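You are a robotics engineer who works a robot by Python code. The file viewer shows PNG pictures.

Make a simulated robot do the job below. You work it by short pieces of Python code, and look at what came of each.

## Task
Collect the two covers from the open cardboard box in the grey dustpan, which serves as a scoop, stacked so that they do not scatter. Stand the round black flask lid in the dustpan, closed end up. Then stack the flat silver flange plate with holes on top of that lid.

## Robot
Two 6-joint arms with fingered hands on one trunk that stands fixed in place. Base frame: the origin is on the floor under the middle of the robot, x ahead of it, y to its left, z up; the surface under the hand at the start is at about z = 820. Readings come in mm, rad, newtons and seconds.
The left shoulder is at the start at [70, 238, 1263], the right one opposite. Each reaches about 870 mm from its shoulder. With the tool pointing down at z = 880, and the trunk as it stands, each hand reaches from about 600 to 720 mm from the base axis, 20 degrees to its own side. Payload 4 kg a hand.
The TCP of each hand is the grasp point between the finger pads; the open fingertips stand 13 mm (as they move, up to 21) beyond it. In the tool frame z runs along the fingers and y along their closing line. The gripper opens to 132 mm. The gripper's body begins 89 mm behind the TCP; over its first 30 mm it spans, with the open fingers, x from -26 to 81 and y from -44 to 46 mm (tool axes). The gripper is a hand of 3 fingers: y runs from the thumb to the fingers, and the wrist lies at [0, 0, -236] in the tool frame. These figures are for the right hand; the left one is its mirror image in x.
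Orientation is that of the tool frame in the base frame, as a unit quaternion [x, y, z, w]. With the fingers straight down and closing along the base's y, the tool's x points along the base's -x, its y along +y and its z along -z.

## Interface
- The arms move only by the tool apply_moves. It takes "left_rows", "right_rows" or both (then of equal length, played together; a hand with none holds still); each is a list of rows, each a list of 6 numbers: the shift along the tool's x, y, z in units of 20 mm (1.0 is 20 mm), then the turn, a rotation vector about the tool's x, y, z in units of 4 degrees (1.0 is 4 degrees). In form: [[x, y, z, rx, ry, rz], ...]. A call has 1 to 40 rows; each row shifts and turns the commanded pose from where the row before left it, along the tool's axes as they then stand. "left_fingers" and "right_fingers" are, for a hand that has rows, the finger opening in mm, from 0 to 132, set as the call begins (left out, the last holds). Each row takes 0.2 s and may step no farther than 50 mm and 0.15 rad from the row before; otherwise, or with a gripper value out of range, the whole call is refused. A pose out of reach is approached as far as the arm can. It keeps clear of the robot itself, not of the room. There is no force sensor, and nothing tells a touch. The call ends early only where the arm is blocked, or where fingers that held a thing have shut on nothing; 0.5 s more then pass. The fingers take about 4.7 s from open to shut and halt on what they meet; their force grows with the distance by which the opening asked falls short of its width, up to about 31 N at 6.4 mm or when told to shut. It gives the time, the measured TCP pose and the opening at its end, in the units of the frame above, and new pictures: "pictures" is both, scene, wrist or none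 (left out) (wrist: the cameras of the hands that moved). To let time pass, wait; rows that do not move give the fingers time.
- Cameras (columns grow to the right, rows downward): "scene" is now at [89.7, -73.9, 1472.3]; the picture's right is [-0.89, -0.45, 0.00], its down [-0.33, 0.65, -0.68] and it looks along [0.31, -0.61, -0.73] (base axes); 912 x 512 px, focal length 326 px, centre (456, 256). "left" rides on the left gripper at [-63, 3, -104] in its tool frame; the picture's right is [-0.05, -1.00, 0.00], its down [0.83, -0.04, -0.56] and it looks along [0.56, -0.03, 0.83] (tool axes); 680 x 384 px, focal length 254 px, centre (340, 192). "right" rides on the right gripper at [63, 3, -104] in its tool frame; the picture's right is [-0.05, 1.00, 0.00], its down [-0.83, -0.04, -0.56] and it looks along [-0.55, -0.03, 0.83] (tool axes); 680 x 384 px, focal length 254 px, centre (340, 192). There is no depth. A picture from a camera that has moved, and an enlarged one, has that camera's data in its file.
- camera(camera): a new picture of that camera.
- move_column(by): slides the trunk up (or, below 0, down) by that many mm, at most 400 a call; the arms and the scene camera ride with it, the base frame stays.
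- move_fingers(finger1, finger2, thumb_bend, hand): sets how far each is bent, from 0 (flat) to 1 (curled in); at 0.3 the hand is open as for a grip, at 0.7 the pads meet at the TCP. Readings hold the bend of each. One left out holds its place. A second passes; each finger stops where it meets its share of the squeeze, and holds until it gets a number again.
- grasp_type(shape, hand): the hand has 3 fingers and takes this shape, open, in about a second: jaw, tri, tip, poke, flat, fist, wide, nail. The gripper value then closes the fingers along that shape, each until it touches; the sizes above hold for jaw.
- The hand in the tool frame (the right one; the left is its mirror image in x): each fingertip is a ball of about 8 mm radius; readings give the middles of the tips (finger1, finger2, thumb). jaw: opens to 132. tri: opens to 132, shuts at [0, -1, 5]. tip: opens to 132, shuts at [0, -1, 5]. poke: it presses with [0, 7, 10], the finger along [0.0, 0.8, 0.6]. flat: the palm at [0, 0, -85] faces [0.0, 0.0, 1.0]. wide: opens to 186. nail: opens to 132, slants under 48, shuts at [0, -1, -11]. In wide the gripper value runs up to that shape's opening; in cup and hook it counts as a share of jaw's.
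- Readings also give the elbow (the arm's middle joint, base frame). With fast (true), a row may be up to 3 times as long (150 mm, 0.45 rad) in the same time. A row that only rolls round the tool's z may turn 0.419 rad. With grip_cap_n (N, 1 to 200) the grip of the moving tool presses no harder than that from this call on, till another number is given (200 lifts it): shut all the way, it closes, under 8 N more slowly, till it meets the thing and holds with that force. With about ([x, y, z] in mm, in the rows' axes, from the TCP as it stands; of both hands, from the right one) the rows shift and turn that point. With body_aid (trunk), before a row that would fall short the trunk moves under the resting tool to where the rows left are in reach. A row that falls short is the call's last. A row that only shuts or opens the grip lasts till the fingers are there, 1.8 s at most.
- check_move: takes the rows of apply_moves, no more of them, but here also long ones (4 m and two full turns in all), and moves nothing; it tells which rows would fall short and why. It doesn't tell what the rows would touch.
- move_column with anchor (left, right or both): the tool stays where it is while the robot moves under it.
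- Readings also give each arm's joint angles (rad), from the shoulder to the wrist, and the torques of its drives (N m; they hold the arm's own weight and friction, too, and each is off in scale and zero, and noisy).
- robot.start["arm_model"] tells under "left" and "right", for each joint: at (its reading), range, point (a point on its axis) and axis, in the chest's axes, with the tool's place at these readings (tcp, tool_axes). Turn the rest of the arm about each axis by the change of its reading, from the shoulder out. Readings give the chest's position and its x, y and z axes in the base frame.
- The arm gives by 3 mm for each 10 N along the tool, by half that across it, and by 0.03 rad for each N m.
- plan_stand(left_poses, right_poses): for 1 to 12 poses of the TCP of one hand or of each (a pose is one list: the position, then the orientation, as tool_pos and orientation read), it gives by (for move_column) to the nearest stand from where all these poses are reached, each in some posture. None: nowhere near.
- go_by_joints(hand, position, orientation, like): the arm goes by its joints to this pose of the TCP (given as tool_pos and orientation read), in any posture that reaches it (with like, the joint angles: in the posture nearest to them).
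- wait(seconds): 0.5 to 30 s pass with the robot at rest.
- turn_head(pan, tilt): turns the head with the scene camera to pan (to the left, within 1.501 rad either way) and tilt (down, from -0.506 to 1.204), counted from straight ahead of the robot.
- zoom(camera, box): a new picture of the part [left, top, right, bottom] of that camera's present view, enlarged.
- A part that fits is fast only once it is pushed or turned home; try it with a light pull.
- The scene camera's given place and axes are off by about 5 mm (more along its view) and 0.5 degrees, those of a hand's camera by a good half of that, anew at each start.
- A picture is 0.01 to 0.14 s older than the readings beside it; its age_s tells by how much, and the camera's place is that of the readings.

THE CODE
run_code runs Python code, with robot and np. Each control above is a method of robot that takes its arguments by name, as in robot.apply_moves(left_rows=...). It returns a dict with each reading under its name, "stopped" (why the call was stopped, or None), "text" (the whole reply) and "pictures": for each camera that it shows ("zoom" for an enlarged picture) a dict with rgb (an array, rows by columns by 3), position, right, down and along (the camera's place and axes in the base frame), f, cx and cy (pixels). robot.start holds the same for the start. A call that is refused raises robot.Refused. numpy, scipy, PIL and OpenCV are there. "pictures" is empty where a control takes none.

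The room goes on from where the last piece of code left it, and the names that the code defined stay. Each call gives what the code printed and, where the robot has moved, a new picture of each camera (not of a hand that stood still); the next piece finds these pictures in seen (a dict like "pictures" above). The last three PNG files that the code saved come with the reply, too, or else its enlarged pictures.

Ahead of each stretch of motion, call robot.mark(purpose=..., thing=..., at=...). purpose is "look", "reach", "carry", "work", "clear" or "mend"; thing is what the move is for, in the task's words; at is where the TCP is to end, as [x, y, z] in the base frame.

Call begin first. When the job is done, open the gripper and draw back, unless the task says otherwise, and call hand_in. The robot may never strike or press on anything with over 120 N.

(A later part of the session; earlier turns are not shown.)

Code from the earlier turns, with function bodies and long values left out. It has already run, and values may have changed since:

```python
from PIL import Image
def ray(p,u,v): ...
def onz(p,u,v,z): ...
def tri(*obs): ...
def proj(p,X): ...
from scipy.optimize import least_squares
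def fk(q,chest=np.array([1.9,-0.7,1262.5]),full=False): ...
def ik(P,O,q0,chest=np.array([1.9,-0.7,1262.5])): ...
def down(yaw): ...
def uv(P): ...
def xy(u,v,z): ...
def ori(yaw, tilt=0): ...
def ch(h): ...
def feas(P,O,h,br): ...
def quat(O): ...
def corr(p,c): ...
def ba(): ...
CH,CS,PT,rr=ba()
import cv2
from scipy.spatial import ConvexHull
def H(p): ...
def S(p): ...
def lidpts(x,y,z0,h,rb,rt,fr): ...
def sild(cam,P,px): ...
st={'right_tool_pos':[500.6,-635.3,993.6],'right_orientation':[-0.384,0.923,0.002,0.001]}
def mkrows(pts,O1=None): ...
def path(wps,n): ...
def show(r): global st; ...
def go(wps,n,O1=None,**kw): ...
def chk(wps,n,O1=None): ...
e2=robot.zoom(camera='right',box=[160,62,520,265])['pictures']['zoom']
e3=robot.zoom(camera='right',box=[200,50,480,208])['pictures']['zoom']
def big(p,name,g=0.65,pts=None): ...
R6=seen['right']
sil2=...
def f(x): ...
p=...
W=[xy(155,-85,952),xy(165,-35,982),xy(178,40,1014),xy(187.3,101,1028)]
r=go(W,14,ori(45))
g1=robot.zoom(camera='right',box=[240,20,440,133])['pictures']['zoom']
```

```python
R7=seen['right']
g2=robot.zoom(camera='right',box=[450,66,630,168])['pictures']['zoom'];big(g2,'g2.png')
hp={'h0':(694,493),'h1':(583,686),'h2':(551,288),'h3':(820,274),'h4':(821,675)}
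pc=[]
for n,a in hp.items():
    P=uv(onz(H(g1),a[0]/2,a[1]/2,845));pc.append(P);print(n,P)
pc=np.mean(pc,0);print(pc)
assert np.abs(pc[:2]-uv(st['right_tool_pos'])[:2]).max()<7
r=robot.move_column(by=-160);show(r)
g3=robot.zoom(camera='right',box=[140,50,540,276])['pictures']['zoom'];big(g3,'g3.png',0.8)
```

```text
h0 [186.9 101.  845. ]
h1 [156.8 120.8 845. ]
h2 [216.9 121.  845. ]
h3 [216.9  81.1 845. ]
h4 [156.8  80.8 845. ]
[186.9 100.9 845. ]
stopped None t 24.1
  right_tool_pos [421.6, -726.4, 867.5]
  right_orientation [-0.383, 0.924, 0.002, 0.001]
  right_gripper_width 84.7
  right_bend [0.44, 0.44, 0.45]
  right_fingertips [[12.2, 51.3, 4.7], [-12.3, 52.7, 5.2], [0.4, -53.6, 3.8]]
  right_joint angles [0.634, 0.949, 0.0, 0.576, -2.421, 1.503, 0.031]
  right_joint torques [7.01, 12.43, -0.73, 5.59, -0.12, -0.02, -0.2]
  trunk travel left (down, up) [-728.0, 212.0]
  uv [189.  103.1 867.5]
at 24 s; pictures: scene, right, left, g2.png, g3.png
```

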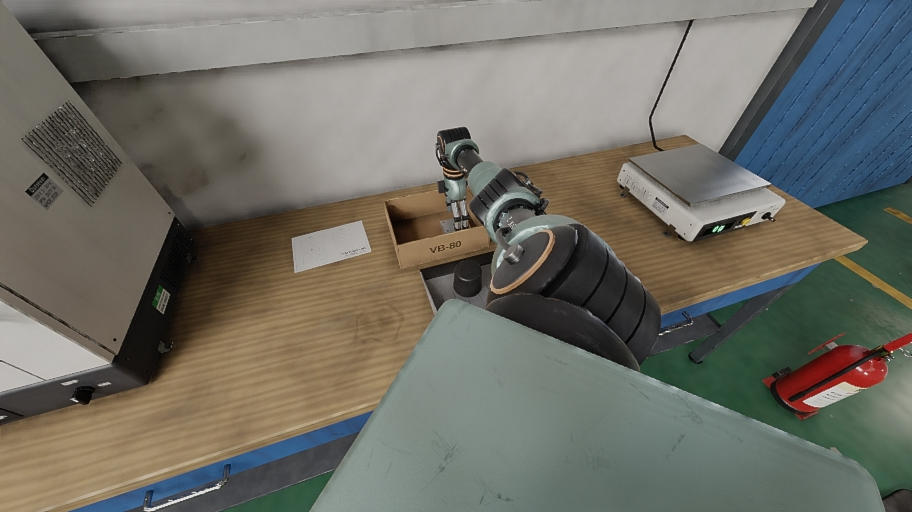

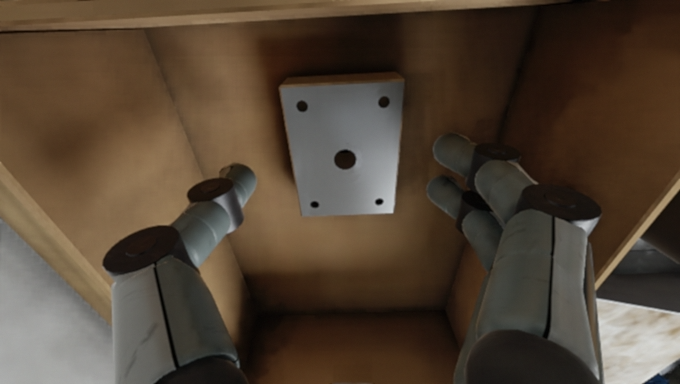

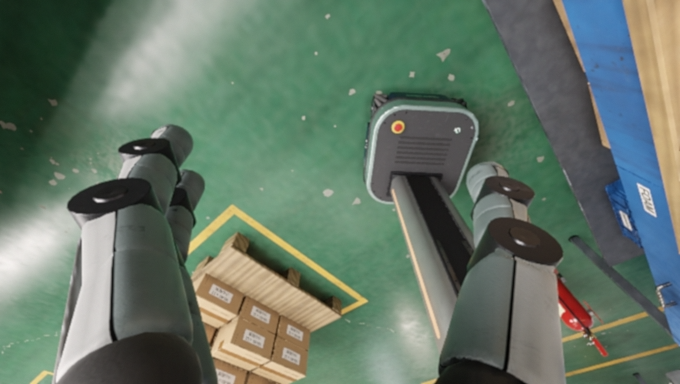

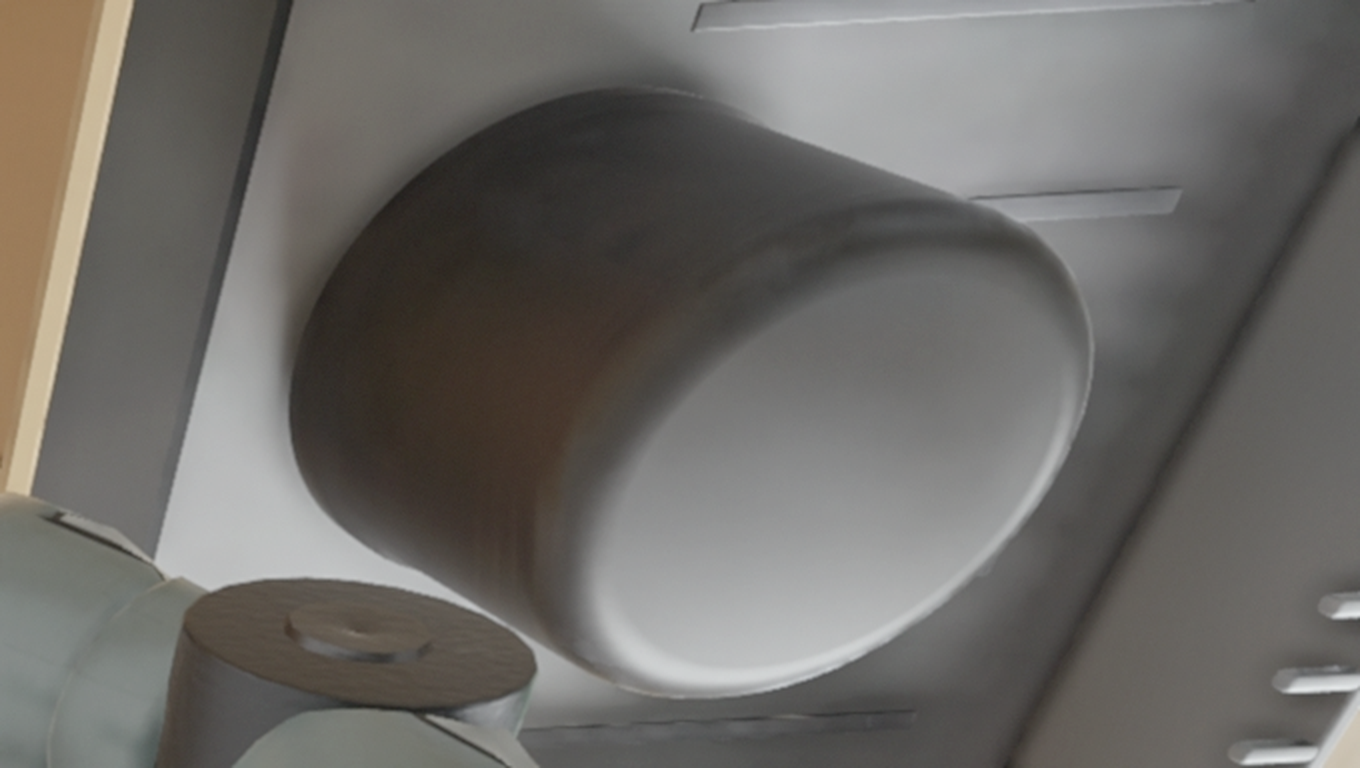

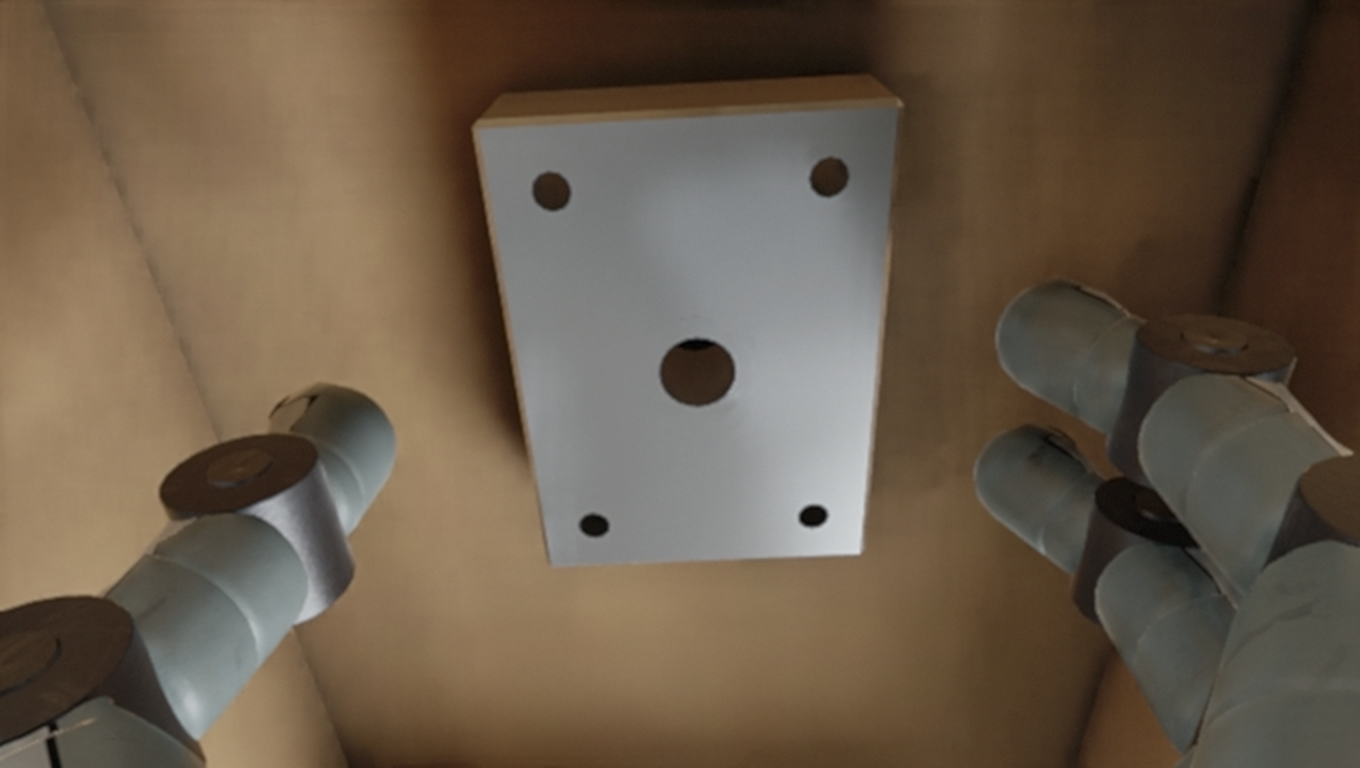

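```python
hq={'h0':(697,372),'h1':(594,525),'h2':(551,191),'h3':(829,177),'h4':(813,516)}
for n in hq:
    P,e=tri((H(g1),hp[n][0]/2,hp[n][1]/2),(H(g3),hq[n][0]/2,hq[n][1]/2));print(n,uv(P),e,uv(onz(H(g3),hq[n][0]/2,hq[n][1]/2,845)))
print('top',[uv(onz(H(g3),a[0]/2,a[1]/2,844)) for a in [(473,122),(904,99)]])
for zz in (822,824,826): print('bot',[uv(onz(H(g3),a[0]/2,a[1]/2,zz)) for a in [(500,94),(870,74)]])
g4=robot.zoom(camera='scene',box=[395,235,547,320])['pictures']['zoom']
sil3=sil2+[(H(g2),np.array([(630,87),(290,410),(400,190),(330,515),(860,163),(1093,350),(1050,250),(690,698),(960,588),(850,662),(1060,460),(480,605),(500,122),(325,285)])/2)]
def f(x): return np.concatenate([sild(c,lidpts(x[0],x[1],x[6],*x[2:6]),p)*np.linalg.norm(c['position']-[294,-545,870])/c['f'] for c,p in sil3]+[[(x[6]-824)/2,(x[5]-10)/3]])
r=least_squares(f,[294,-545,68,37,35,10,824]);print(r.x,r.fun,uv([r.x[0],r.x[1],r.x[6]+r.x[2]]));LID2=r.x
chk([xy(187,101,842)],4,ori(45))
```

```text
h0 [186.6 100.9 844. ] [0.1, 0.1] [187.2 100.8 845. ]
h1 [156.6 120.8 844.5] [0.0, 0.0] [157.  120.8 845. ]
h2 [216.7 121.2 843.5] [0.0, 0.0] [217.1 120.9 845. ]
h3 [216.9  80.8 844. ] [0.2, 0.2] [217.3  80.9 845. ]
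h4 [156.6  80.7 844.5] [0.1, 0.1] [157.   80.7 845. ]
top [array([226.8, 130.8, 844. ]), array([227. ,  70.9, 844. ])]
bot [array([226.7, 130.7, 822. ]), array([226.9,  71.4, 822. ])]
bot [array([227. , 130.3, 824. ]), array([227.2,  71.8, 824. ])]
bot [array([227.3, 129.9, 826. ]), array([227.6,  72.2, 826. ])]
[ 295.3 -544.5   65.1   37.9   34.7    8.8  822.7] [ 1.   0.8  0.7  0.6  1.  -0.4  1.3 -0.1 -0.5  0.9 -0.4  0.3  0.1  1.1 -0.6  0.4 -1.1 -0.3 -0.7  0.3 -0.5 -0.1  0.7  0.   0.2  0.1  0.5 -0.5 -0.3
  0.   0.3 -0.4 -1.   0.2 -0.4  0.1 -0.2  0.3 -0.6 -1.1 -0.1  0.3 -0.7 -0.4] [ 150.3 -115.   887.8]
every row is in reach
right fingertips at the last pose, as now bent (base frame): [[377.0, -695.0, 837.0], [394.0, -678.0, 837.0], [459.0, -760.0, 838.0]]
at 24 s; pictures: scene, 060_zoom.png
```

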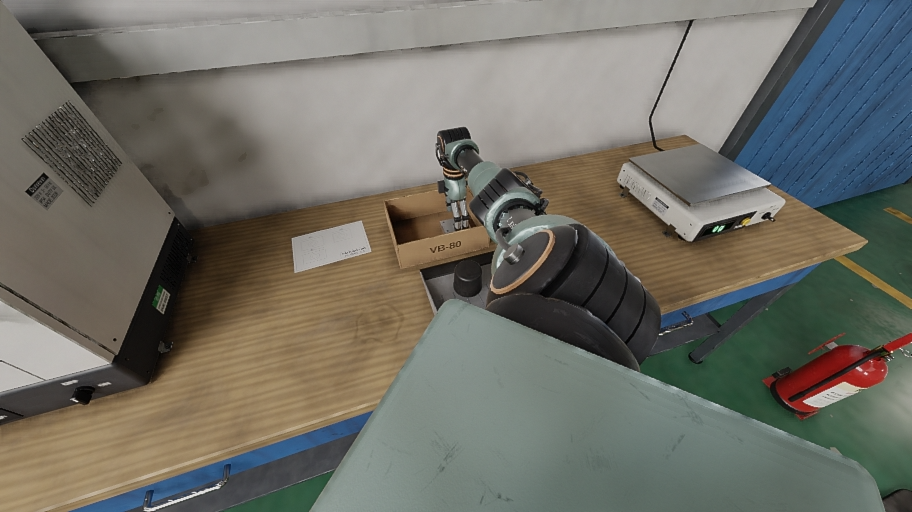

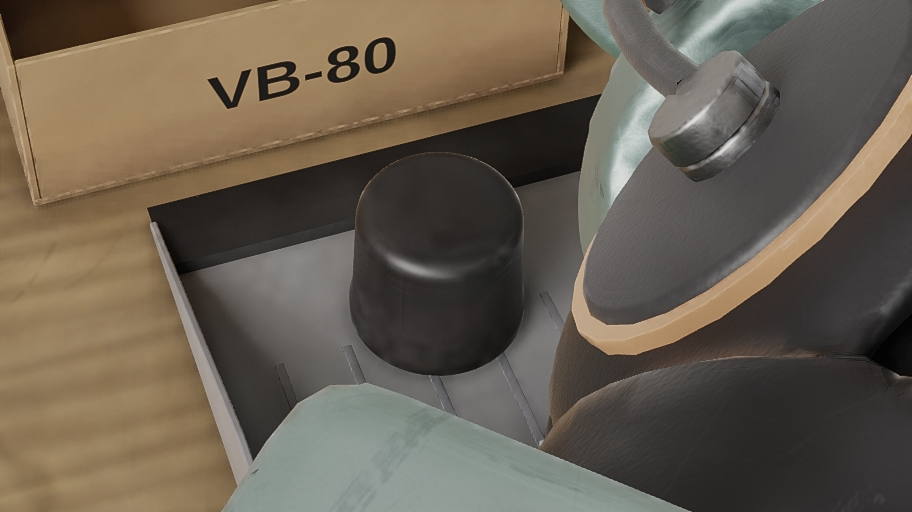

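```python
r=go([xy(187.8,101.8,840.8)],4,ori(45),right_fingers=78)
d=uv(r['right_tool_pos'])-[186.8,101,841]
assert np.abs(d).max()<3.5,d
r=robot.apply_moves(right_rows=[[0]*6],right_fingers=0,grip_cap_n=22);show(r)
g5=robot.zoom(camera='right',box=[140,70,540,296])['pictures']['zoom'];big(g5,'g5.png',0.8);stG=st
```

```text
stopped None t 25.3
  right_tool_pos [422.1, -723.8, 840.0]
  right_orientation [-0.383, 0.924, 0.0, 0.002]
  right_gripper_width 76.3
  right_bend [0.47, 0.47, 0.47]
  right_fingertips [[11.1, 46.5, 4.9], [-11.7, 45.9, 4.6], [-0.4, -48.3, 4.3]]
  right_joint angles [0.663, 0.911, 0.0, 0.482, -2.459, 1.424, -0.002]
  right_joint torques [6.57, 12.04, -0.76, 6.22, 0.05, 0.09, -0.09]
  trunk travel left (down, up) [-728.0, 212.0]
  uv [186.9 101.6 840. ]
stopped None t 27.0
  right_tool_pos [422.1, -723.7, 839.6]
  right_orientation [-0.383, 0.924, 0.0, 0.001]
  right_gripper_width 54.4
  right_bend [0.53, 0.53, 0.53]
  right_fingertips [[11.8, 36.0, 5.0], [-12.1, 35.9, 4.6], [0.2, -34.6, 4.7]]
  right_joint angles [0.67, 0.909, 0.0, 0.469, -2.464, 1.421, -0.007]
  right_joint torques [7.5, 12.61, -0.67, 6.18, -0.11, 0.05, -0.14]
  trunk travel left (down, up) [-728.0, 212.0]
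  uv [186.8 101.5 839.6]
at 27 s; pictures: scene, right, g5.png
```

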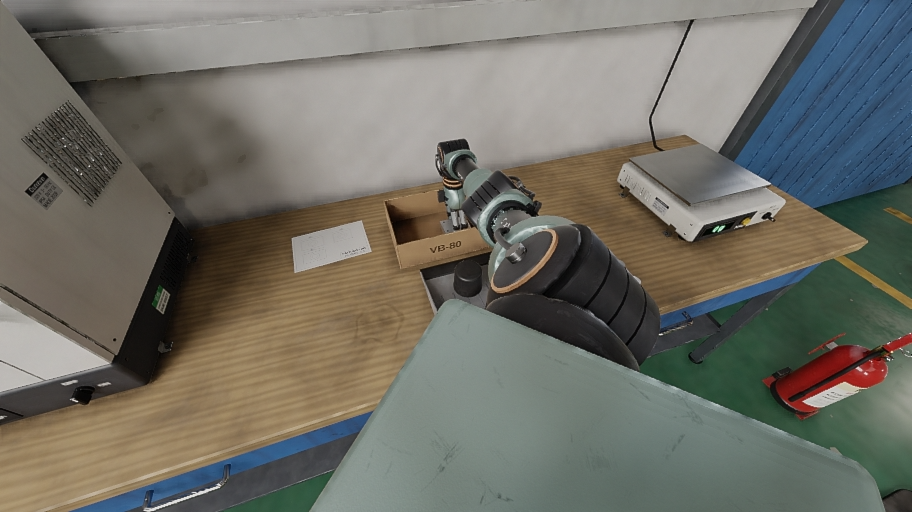

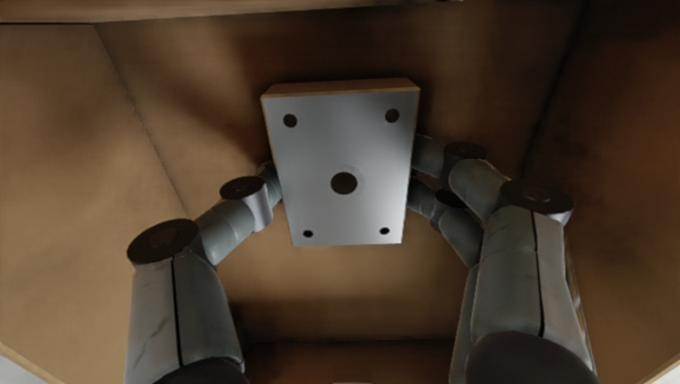

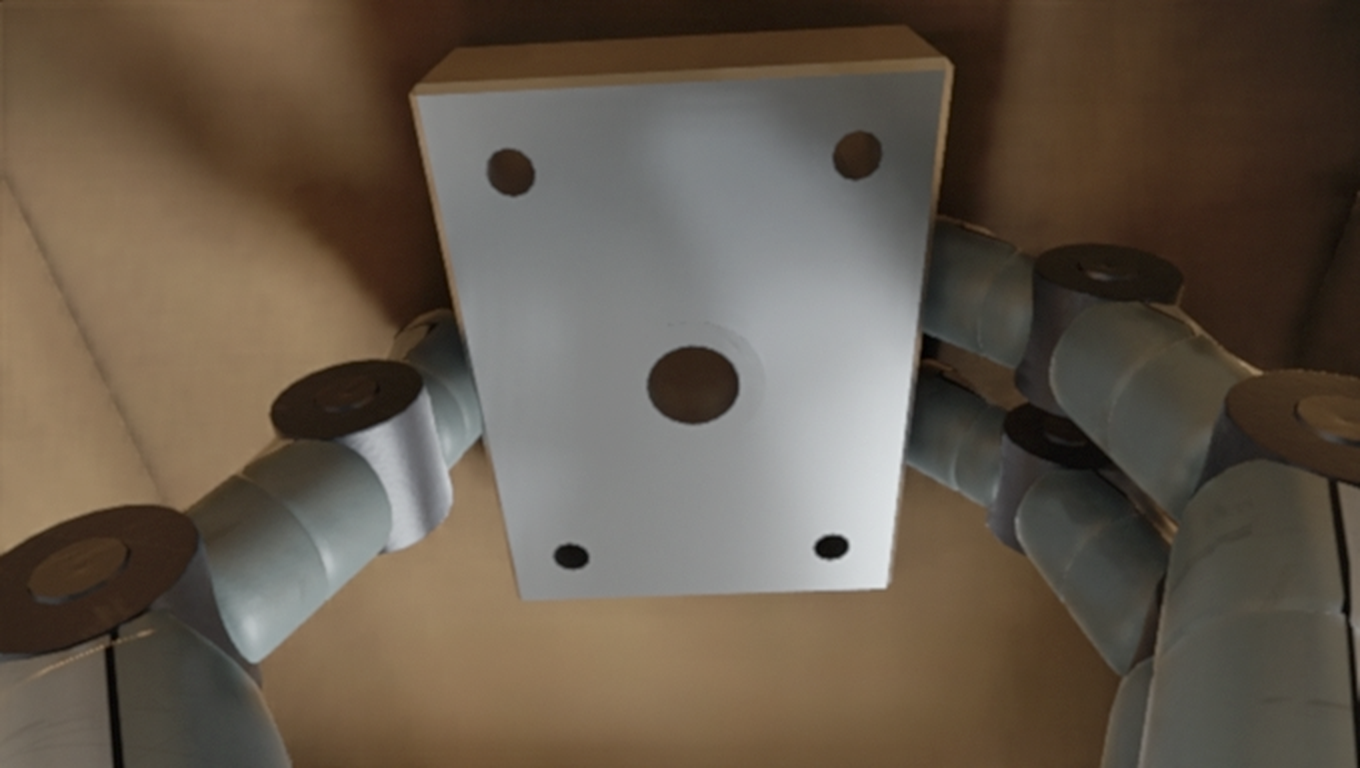

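```python
robot.mark(purpose='carry',thing='flat silver flange plate with holes',at=[295.4,-544.4,905])
r=robot.move_column(by=190);show(r)
g6=robot.zoom(camera='right',box=[140,70,540,296])['pictures']['zoom'];big(g6,'g6.png',0.8)
g7=robot.zoom(camera='scene',box=[390,190,542,276])['pictures']['zoom'];Image.fromarray(g7['rgb']).save('g7.png')
```

```text
stopped None t 29.8
  right_tool_pos [422.1, -725.7, 1029.4]
  right_orientation [-0.383, 0.924, 0.0, 0.001]
  right_gripper_width 54.4
  right_bend [0.53, 0.53, 0.53]
  right_fingertips [[11.8, 36.0, 5.0], [-12.1, 35.9, 4.6], [0.2, -34.6, 4.7]]
  right_joint angles [0.67, 0.911, 0.0, 0.469, -2.463, 1.421, -0.009]
  right_joint torques [7.35, 13.73, -0.81, 6.75, 0.0, 0.11, -0.09]
  trunk travel left (down, up) [-918.0, 22.0]
  uv [ 188.2  102.9 1029.4]
at 30 s; pictures: scene, right, left, g6.png, g7.png
```

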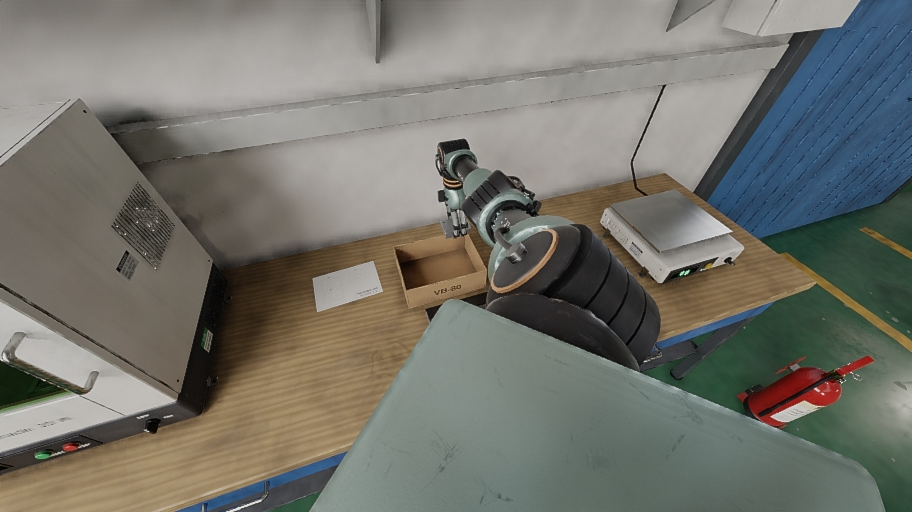

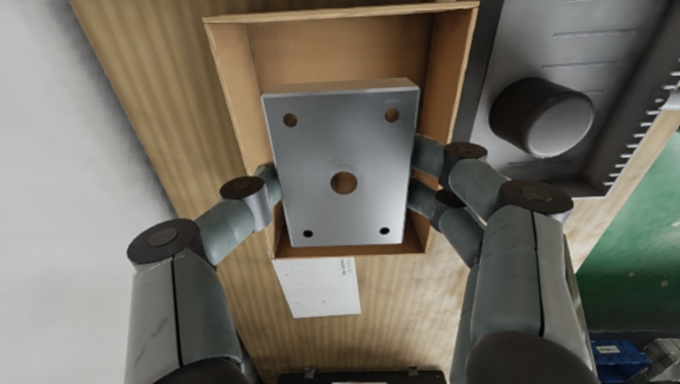

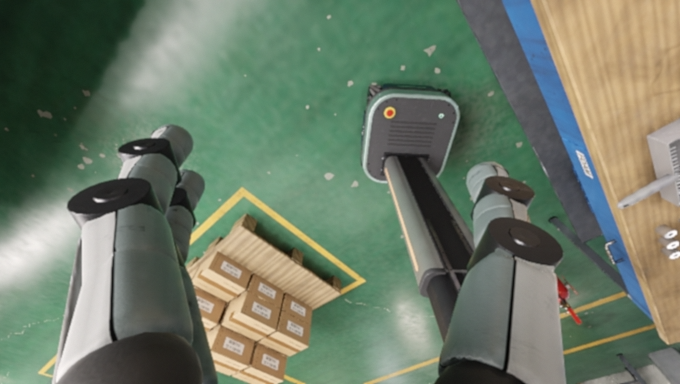

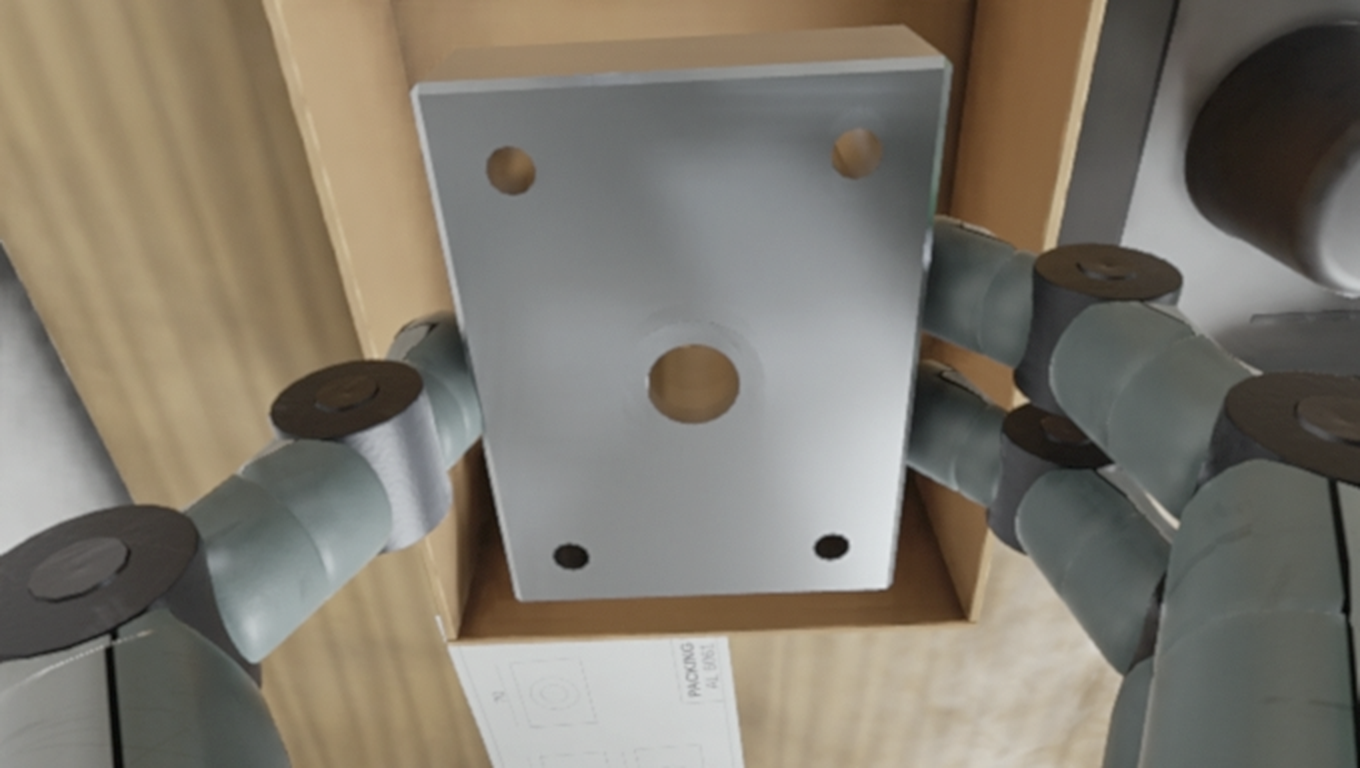

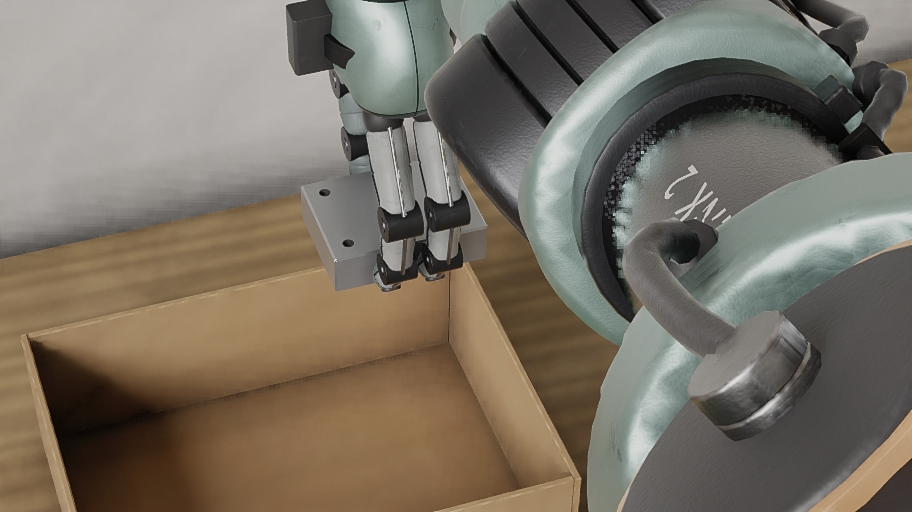

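```python
W=[xy(178,40,1018),xy(164,-40,990),xy(153,-100,950),xy(150.2,-114.5,917)]
c=robot.check_move(right_rows=mkrows(path(W,16),ori(45)));print(c['text'])
assert c['text'].startswith('every row')
r=go(W,16,ori(45))
g8=robot.zoom(camera='right',box=[130,40,550,277])['pictures']['zoom']
q=proj(H(g8),lidpts(LID2[0],LID2[1],LID2[6],*LID2[2:6]));big(g8,'g8.png',0.8,q[ConvexHull(q).vertices][::3])
```

```text
every row is in reach
right fingertips at the last pose, as now bent (base frame): [[261.0, -526.0, 912.0], [278.0, -509.0, 912.0], [320.0, -568.0, 913.0]]
stopped None t 33.4
  right_tool_pos [295.1, -542.9, 919.2]
  right_orientation [-0.383, 0.924, -0.001, -0.002]
  right_gripper_width 54.4
  right_bend [0.53, 0.53, 0.53]
  right_fingertips [[11.8, 36.0, 5.0], [-12.1, 35.9, 4.6], [0.2, -34.6, 4.7]]
  right_joint angles [-0.485, 1.045, 0.0, 1.571, -2.1, 1.084, 0.787]
  right_joint torques [2.16, 12.48, -0.7, 3.71, -0.1, 0.07, -0.12]
  trunk travel left (down, up) [-918.0, 22.0]
  uv [ 149.4 -116.2  919.2]
at 33 s; pictures: scene, right, g8.png
```

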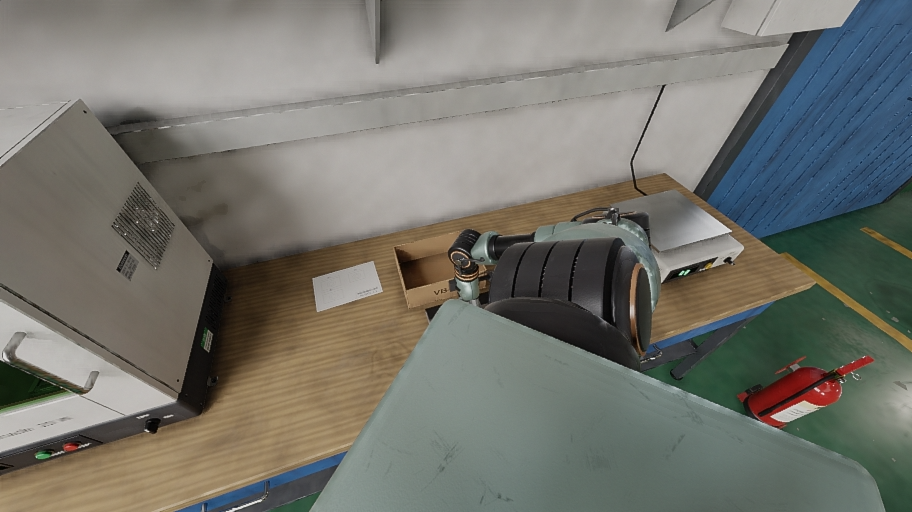

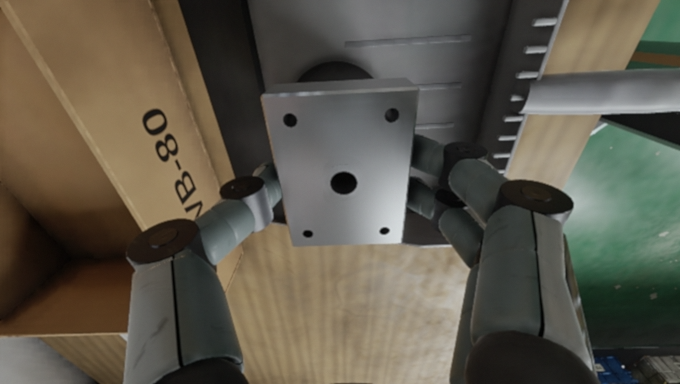

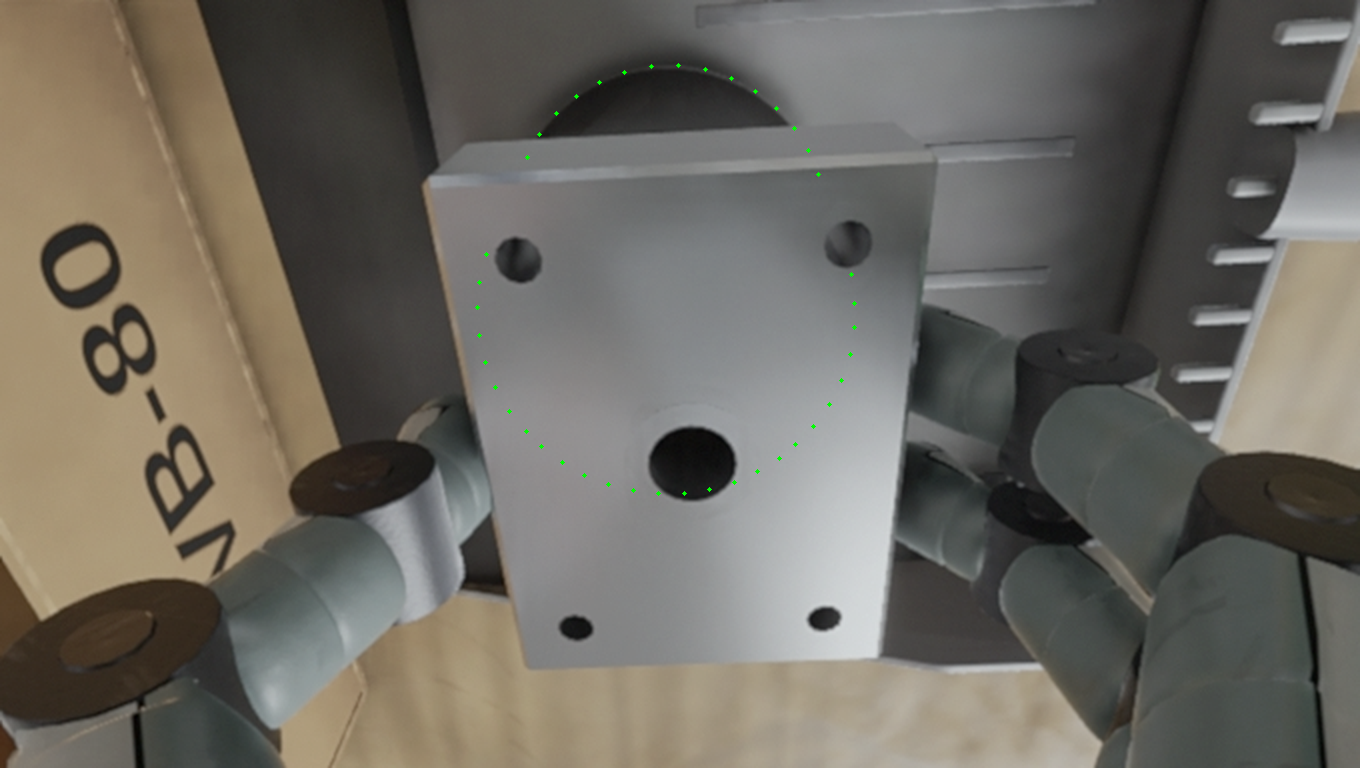

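```python
p=np.array(st['right_tool_pos'])
pcn=onz(H(g8),692/2,463/2,p[2]+4.4);d=LID2[:2]-pcn[:2];print(uv(pcn),d)
assert np.abs(d).max()<5
r=go([[p[0]+d[0]*.7,p[1]+d[1]*.7,910],[p[0]+d[0]*.7,p[1]+d[1]*.7,903.8]],6)
g9=robot.zoom(camera='right',box=[130,40,550,277])['pictures']['zoom']
q=proj(H(g9),lidpts(LID2[0],LID2[1],LID2[6],*LID2[2:6]));big(g9,'g9.png',0.8,q[ConvexHull(q).vertices][::3])
```

```text
[ 148.5 -119.1  923.6] [ 1.7 -4.3]
stopped None t 34.9
  right_tool_pos [296.8, -545.1, 905.9]
  right_orientation [-0.384, 0.923, -0.002, 0.0]
  right_gripper_width 54.4
  right_bend [0.53, 0.53, 0.53]
  right_fingertips [[11.8, 36.0, 5.0], [-12.1, 35.9, 4.6], [0.2, -34.6, 4.7]]
  right_joint angles [-0.431, 0.979, 0.0, 1.51, -2.143, 1.103, 0.73]
  right_joint torques [1.22, 10.02, -0.85, 2.79, 0.06, 0.17, -0.18]
  trunk travel left (down, up) [-918.0, 22.0]
  uv [ 149.7 -113.5  905.9]
at 35 s; pictures: scene, right, g9.png
```

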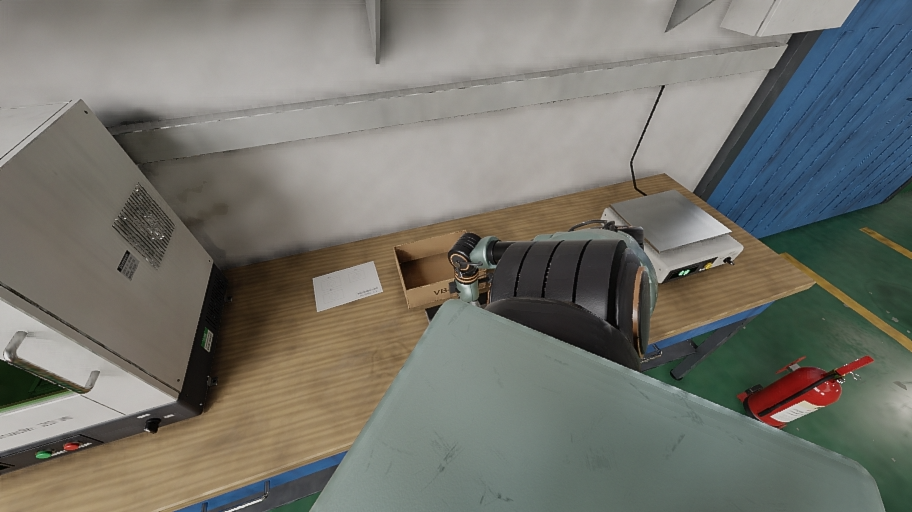

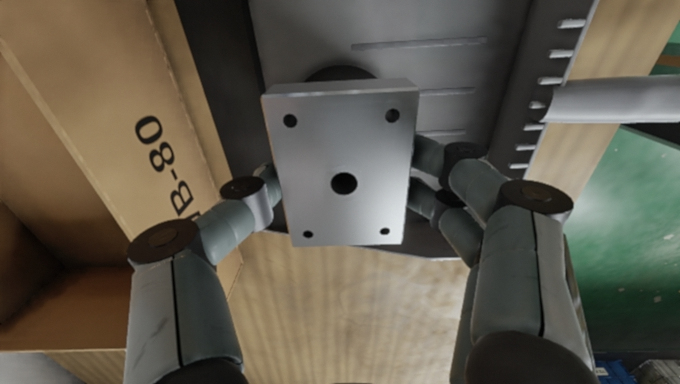

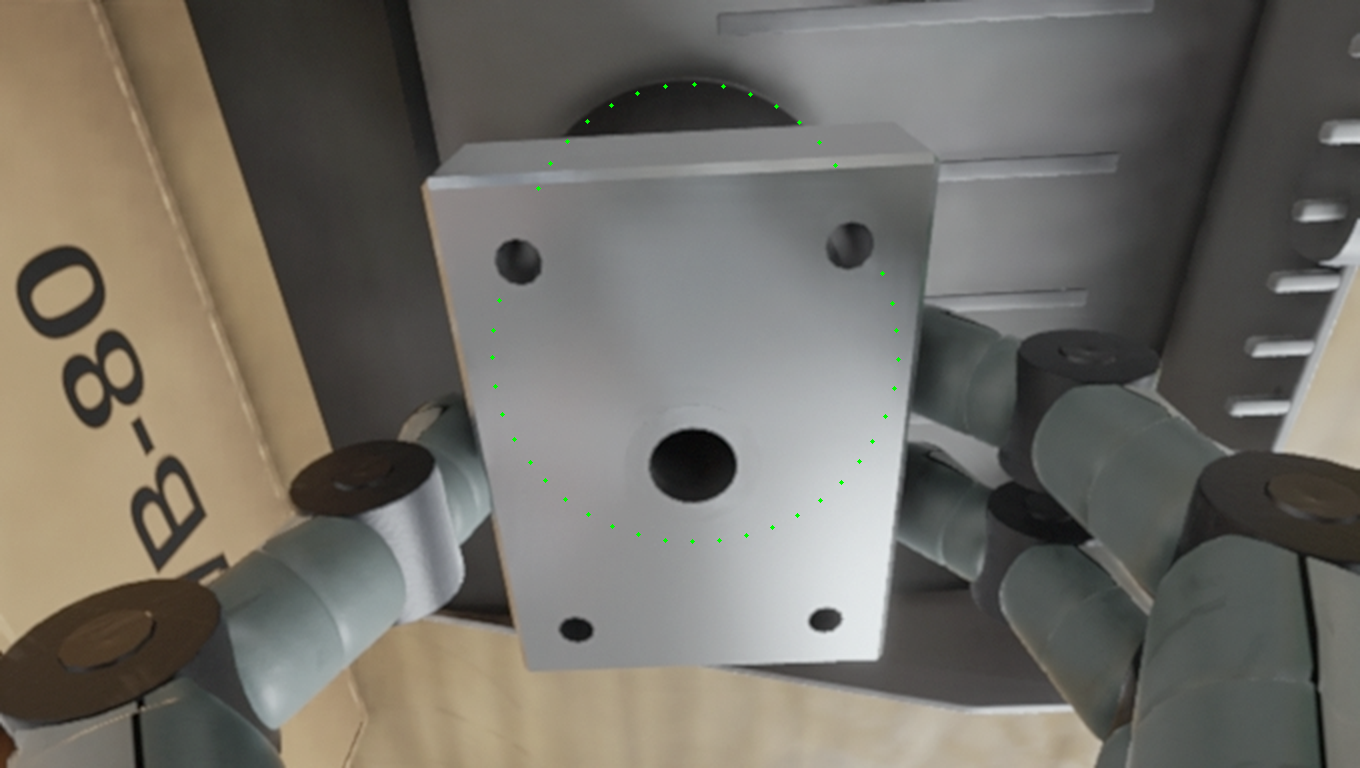

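```python
p=np.array(st['right_tool_pos']);E=xy(135,-25,1055)
robot.mark(purpose='clear',thing='flat silver flange plate with holes',at=E.tolist())
r=robot.apply_moves(right_rows=[[0]*6],right_fingers=86);show(r)
assert r['right_gripper_width']>78
h0=robot.zoom(camera='right',box=[130,40,550,277])['pictures']['zoom'];big(h0,'h0.png',0.8)
W=[[p[0],p[1],935],xy(147,-98,972),xy(141,-58,1018),E]
c=robot.check_move(right_rows=mkrows(path(W,11)));print(c['text'])
assert c['text'].startswith('every row')
r=go(W,11,right_fingers=110)
h1=robot.zoom(camera='right',box=[320,0,600,158])['pictures']['zoom'];big(h1,'h1.png',0.8)
```

```text
stopped None t 36.5
  right_tool_pos [295.6, -544.9, 901.4]
  right_orientation [-0.382, 0.924, -0.002, -0.001]
  right_gripper_width 81.7
  right_bend [0.44, 0.44, 0.46]
  right_fingertips [[12.6, 50.7, 5.3], [-11.4, 50.9, 5.7], [-0.3, -52.0, 4.4]]
  right_joint angles [-0.428, 0.97, 0.0, 1.504, -2.149, 1.105, 0.724]
  right_joint torques [1.35, 12.04, -0.78, 3.91, 0.04, -0.02, -0.07]
  trunk travel left (down, up) [-918.0, 22.0]
  uv [ 150.4 -114.5  901.4]
every row is in reach
right fingertips at the last pose, as now bent (base frame): [[326.0, -571.0, 1050.0], [343.0, -554.0, 1050.0], [408.0, -636.0, 1051.0]]
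stopped None t 38.9
  right_tool_pos [371.2, -596.5, 1054.1]
  right_orientation [-0.383, 0.924, 0.0, -0.001]
  right_gripper_width 106.1
  right_bend [0.37, 0.37, 0.38]
  right_fingertips [[12.2, 63.3, 4.8], [-12.7, 63.3, 5.0], [-0.7, -63.7, 3.7]]
  right_joint angles [-0.358, 1.395, 0.0, 1.529, -1.733, 1.206, 0.74]
  right_joint torques [3.88, 13.7, -0.78, 1.44, -0.08, 0.1, -0.07]
  trunk travel left (down, up) [-918.0, 22.0]
  uv [ 133.2  -24.6 1054.1]
at 39 s; pictures: scene, right, h0.png, h1.png
```

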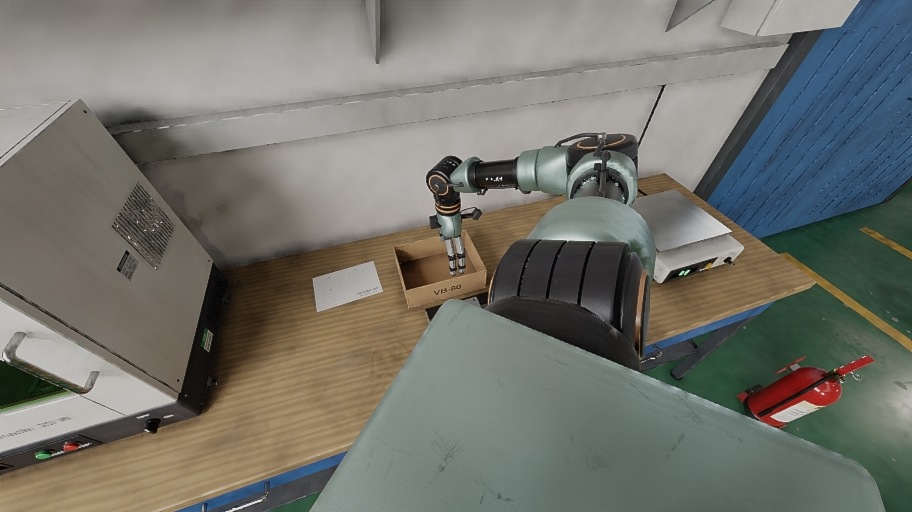

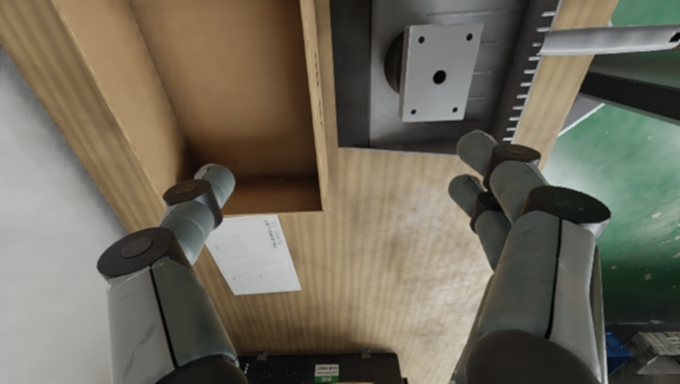

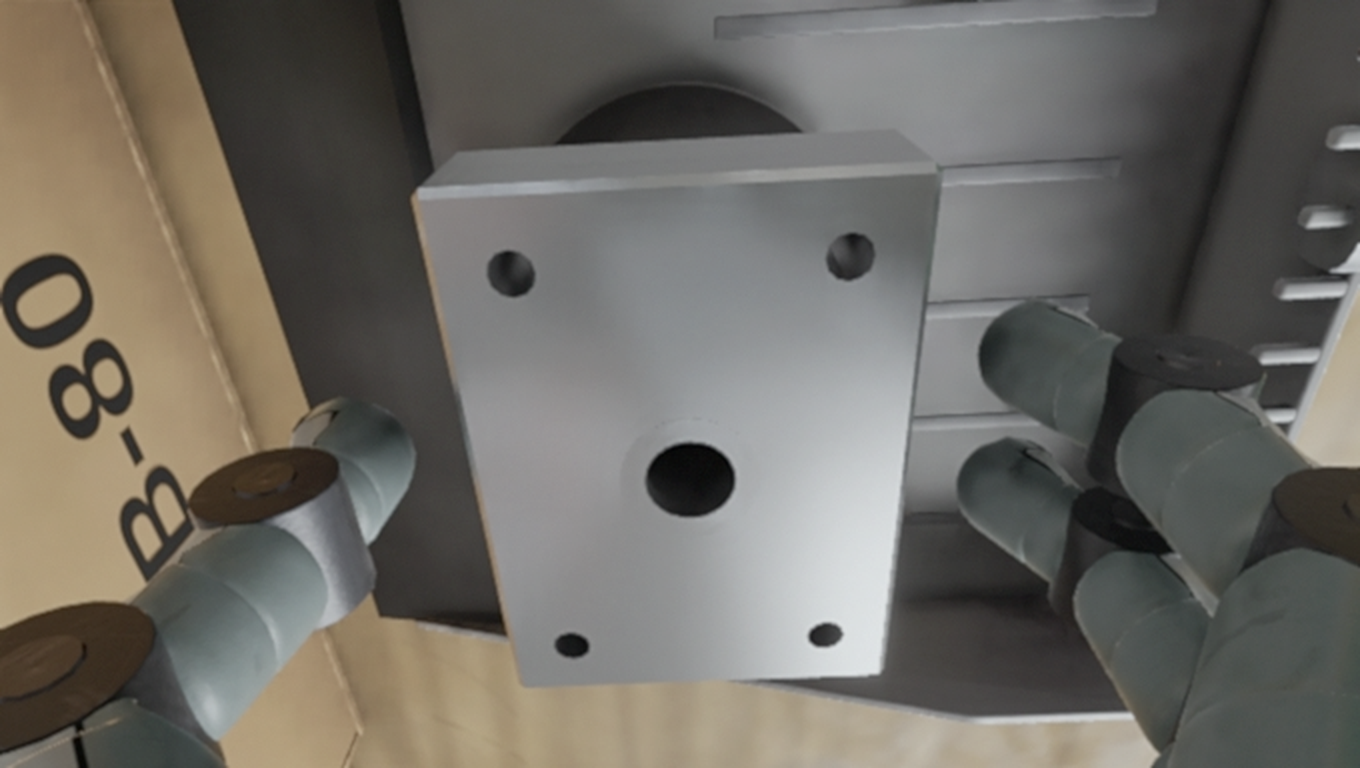

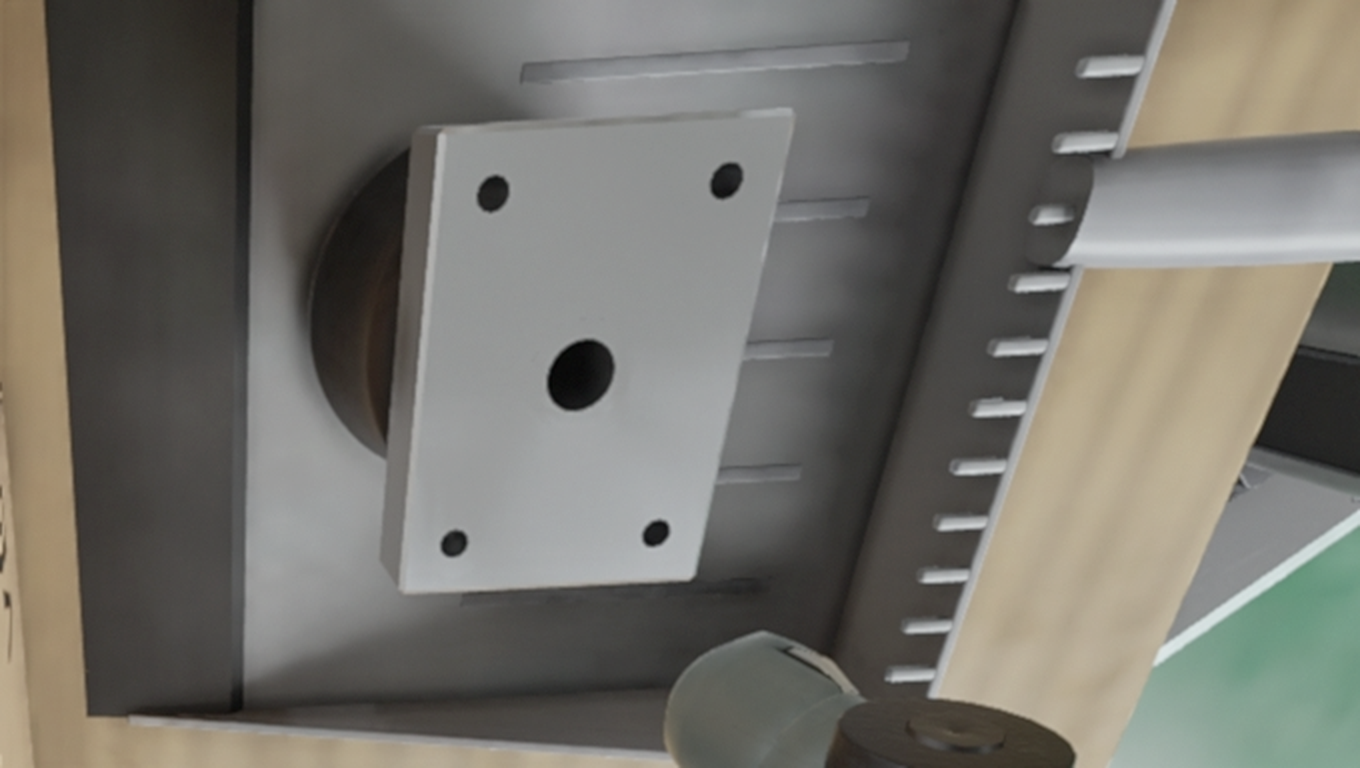

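```python
A=[(690,479),(511,273),(850,256),(572,645),(825,635)];Bq=[(580,374),(493,193),(726,180),(454,543),(656,532)]
for a,b in zip(A,Bq):
    P,e=tri((H(h0),a[0]/2,a[1]/2),(H(h1),b[0]/2,b[1]/2));print(uv(P),e)
print('lid',uv([LID2[0],LID2[1],888]),'pan lip corner',uv(onz(H(h1),87/2,716/2,821)),'was',uv(PT['lipL']))
print('box corner',uv(onz(H(seen['right']),323,211,911)),'was',uv(PT['boxNL']))
```

```text
[ 151.1 -114.6  911.5] [0.5, 0.5]
[181.1 -94.6 912.3] [0.6, 0.6]
[ 180.9 -134.7  910.7] [0.6, 0.6]
[121.1 -94.6 911.9] [0.5, 0.5]
[ 121.  -134.6  911.3] [0.4, 0.4]
lid [ 150.3 -115.   888. ] pan lip corner [ 47.9 -17.9 821. ] was [ 45.9 -15.9 820.2]
box corner [  3.8   2.4 911. ] was [ -0.5   2.5 911.4]
at 39 s; pictures: none, as the robot has not moved
```

Request:
hand_in()

```text
Handed in.
```

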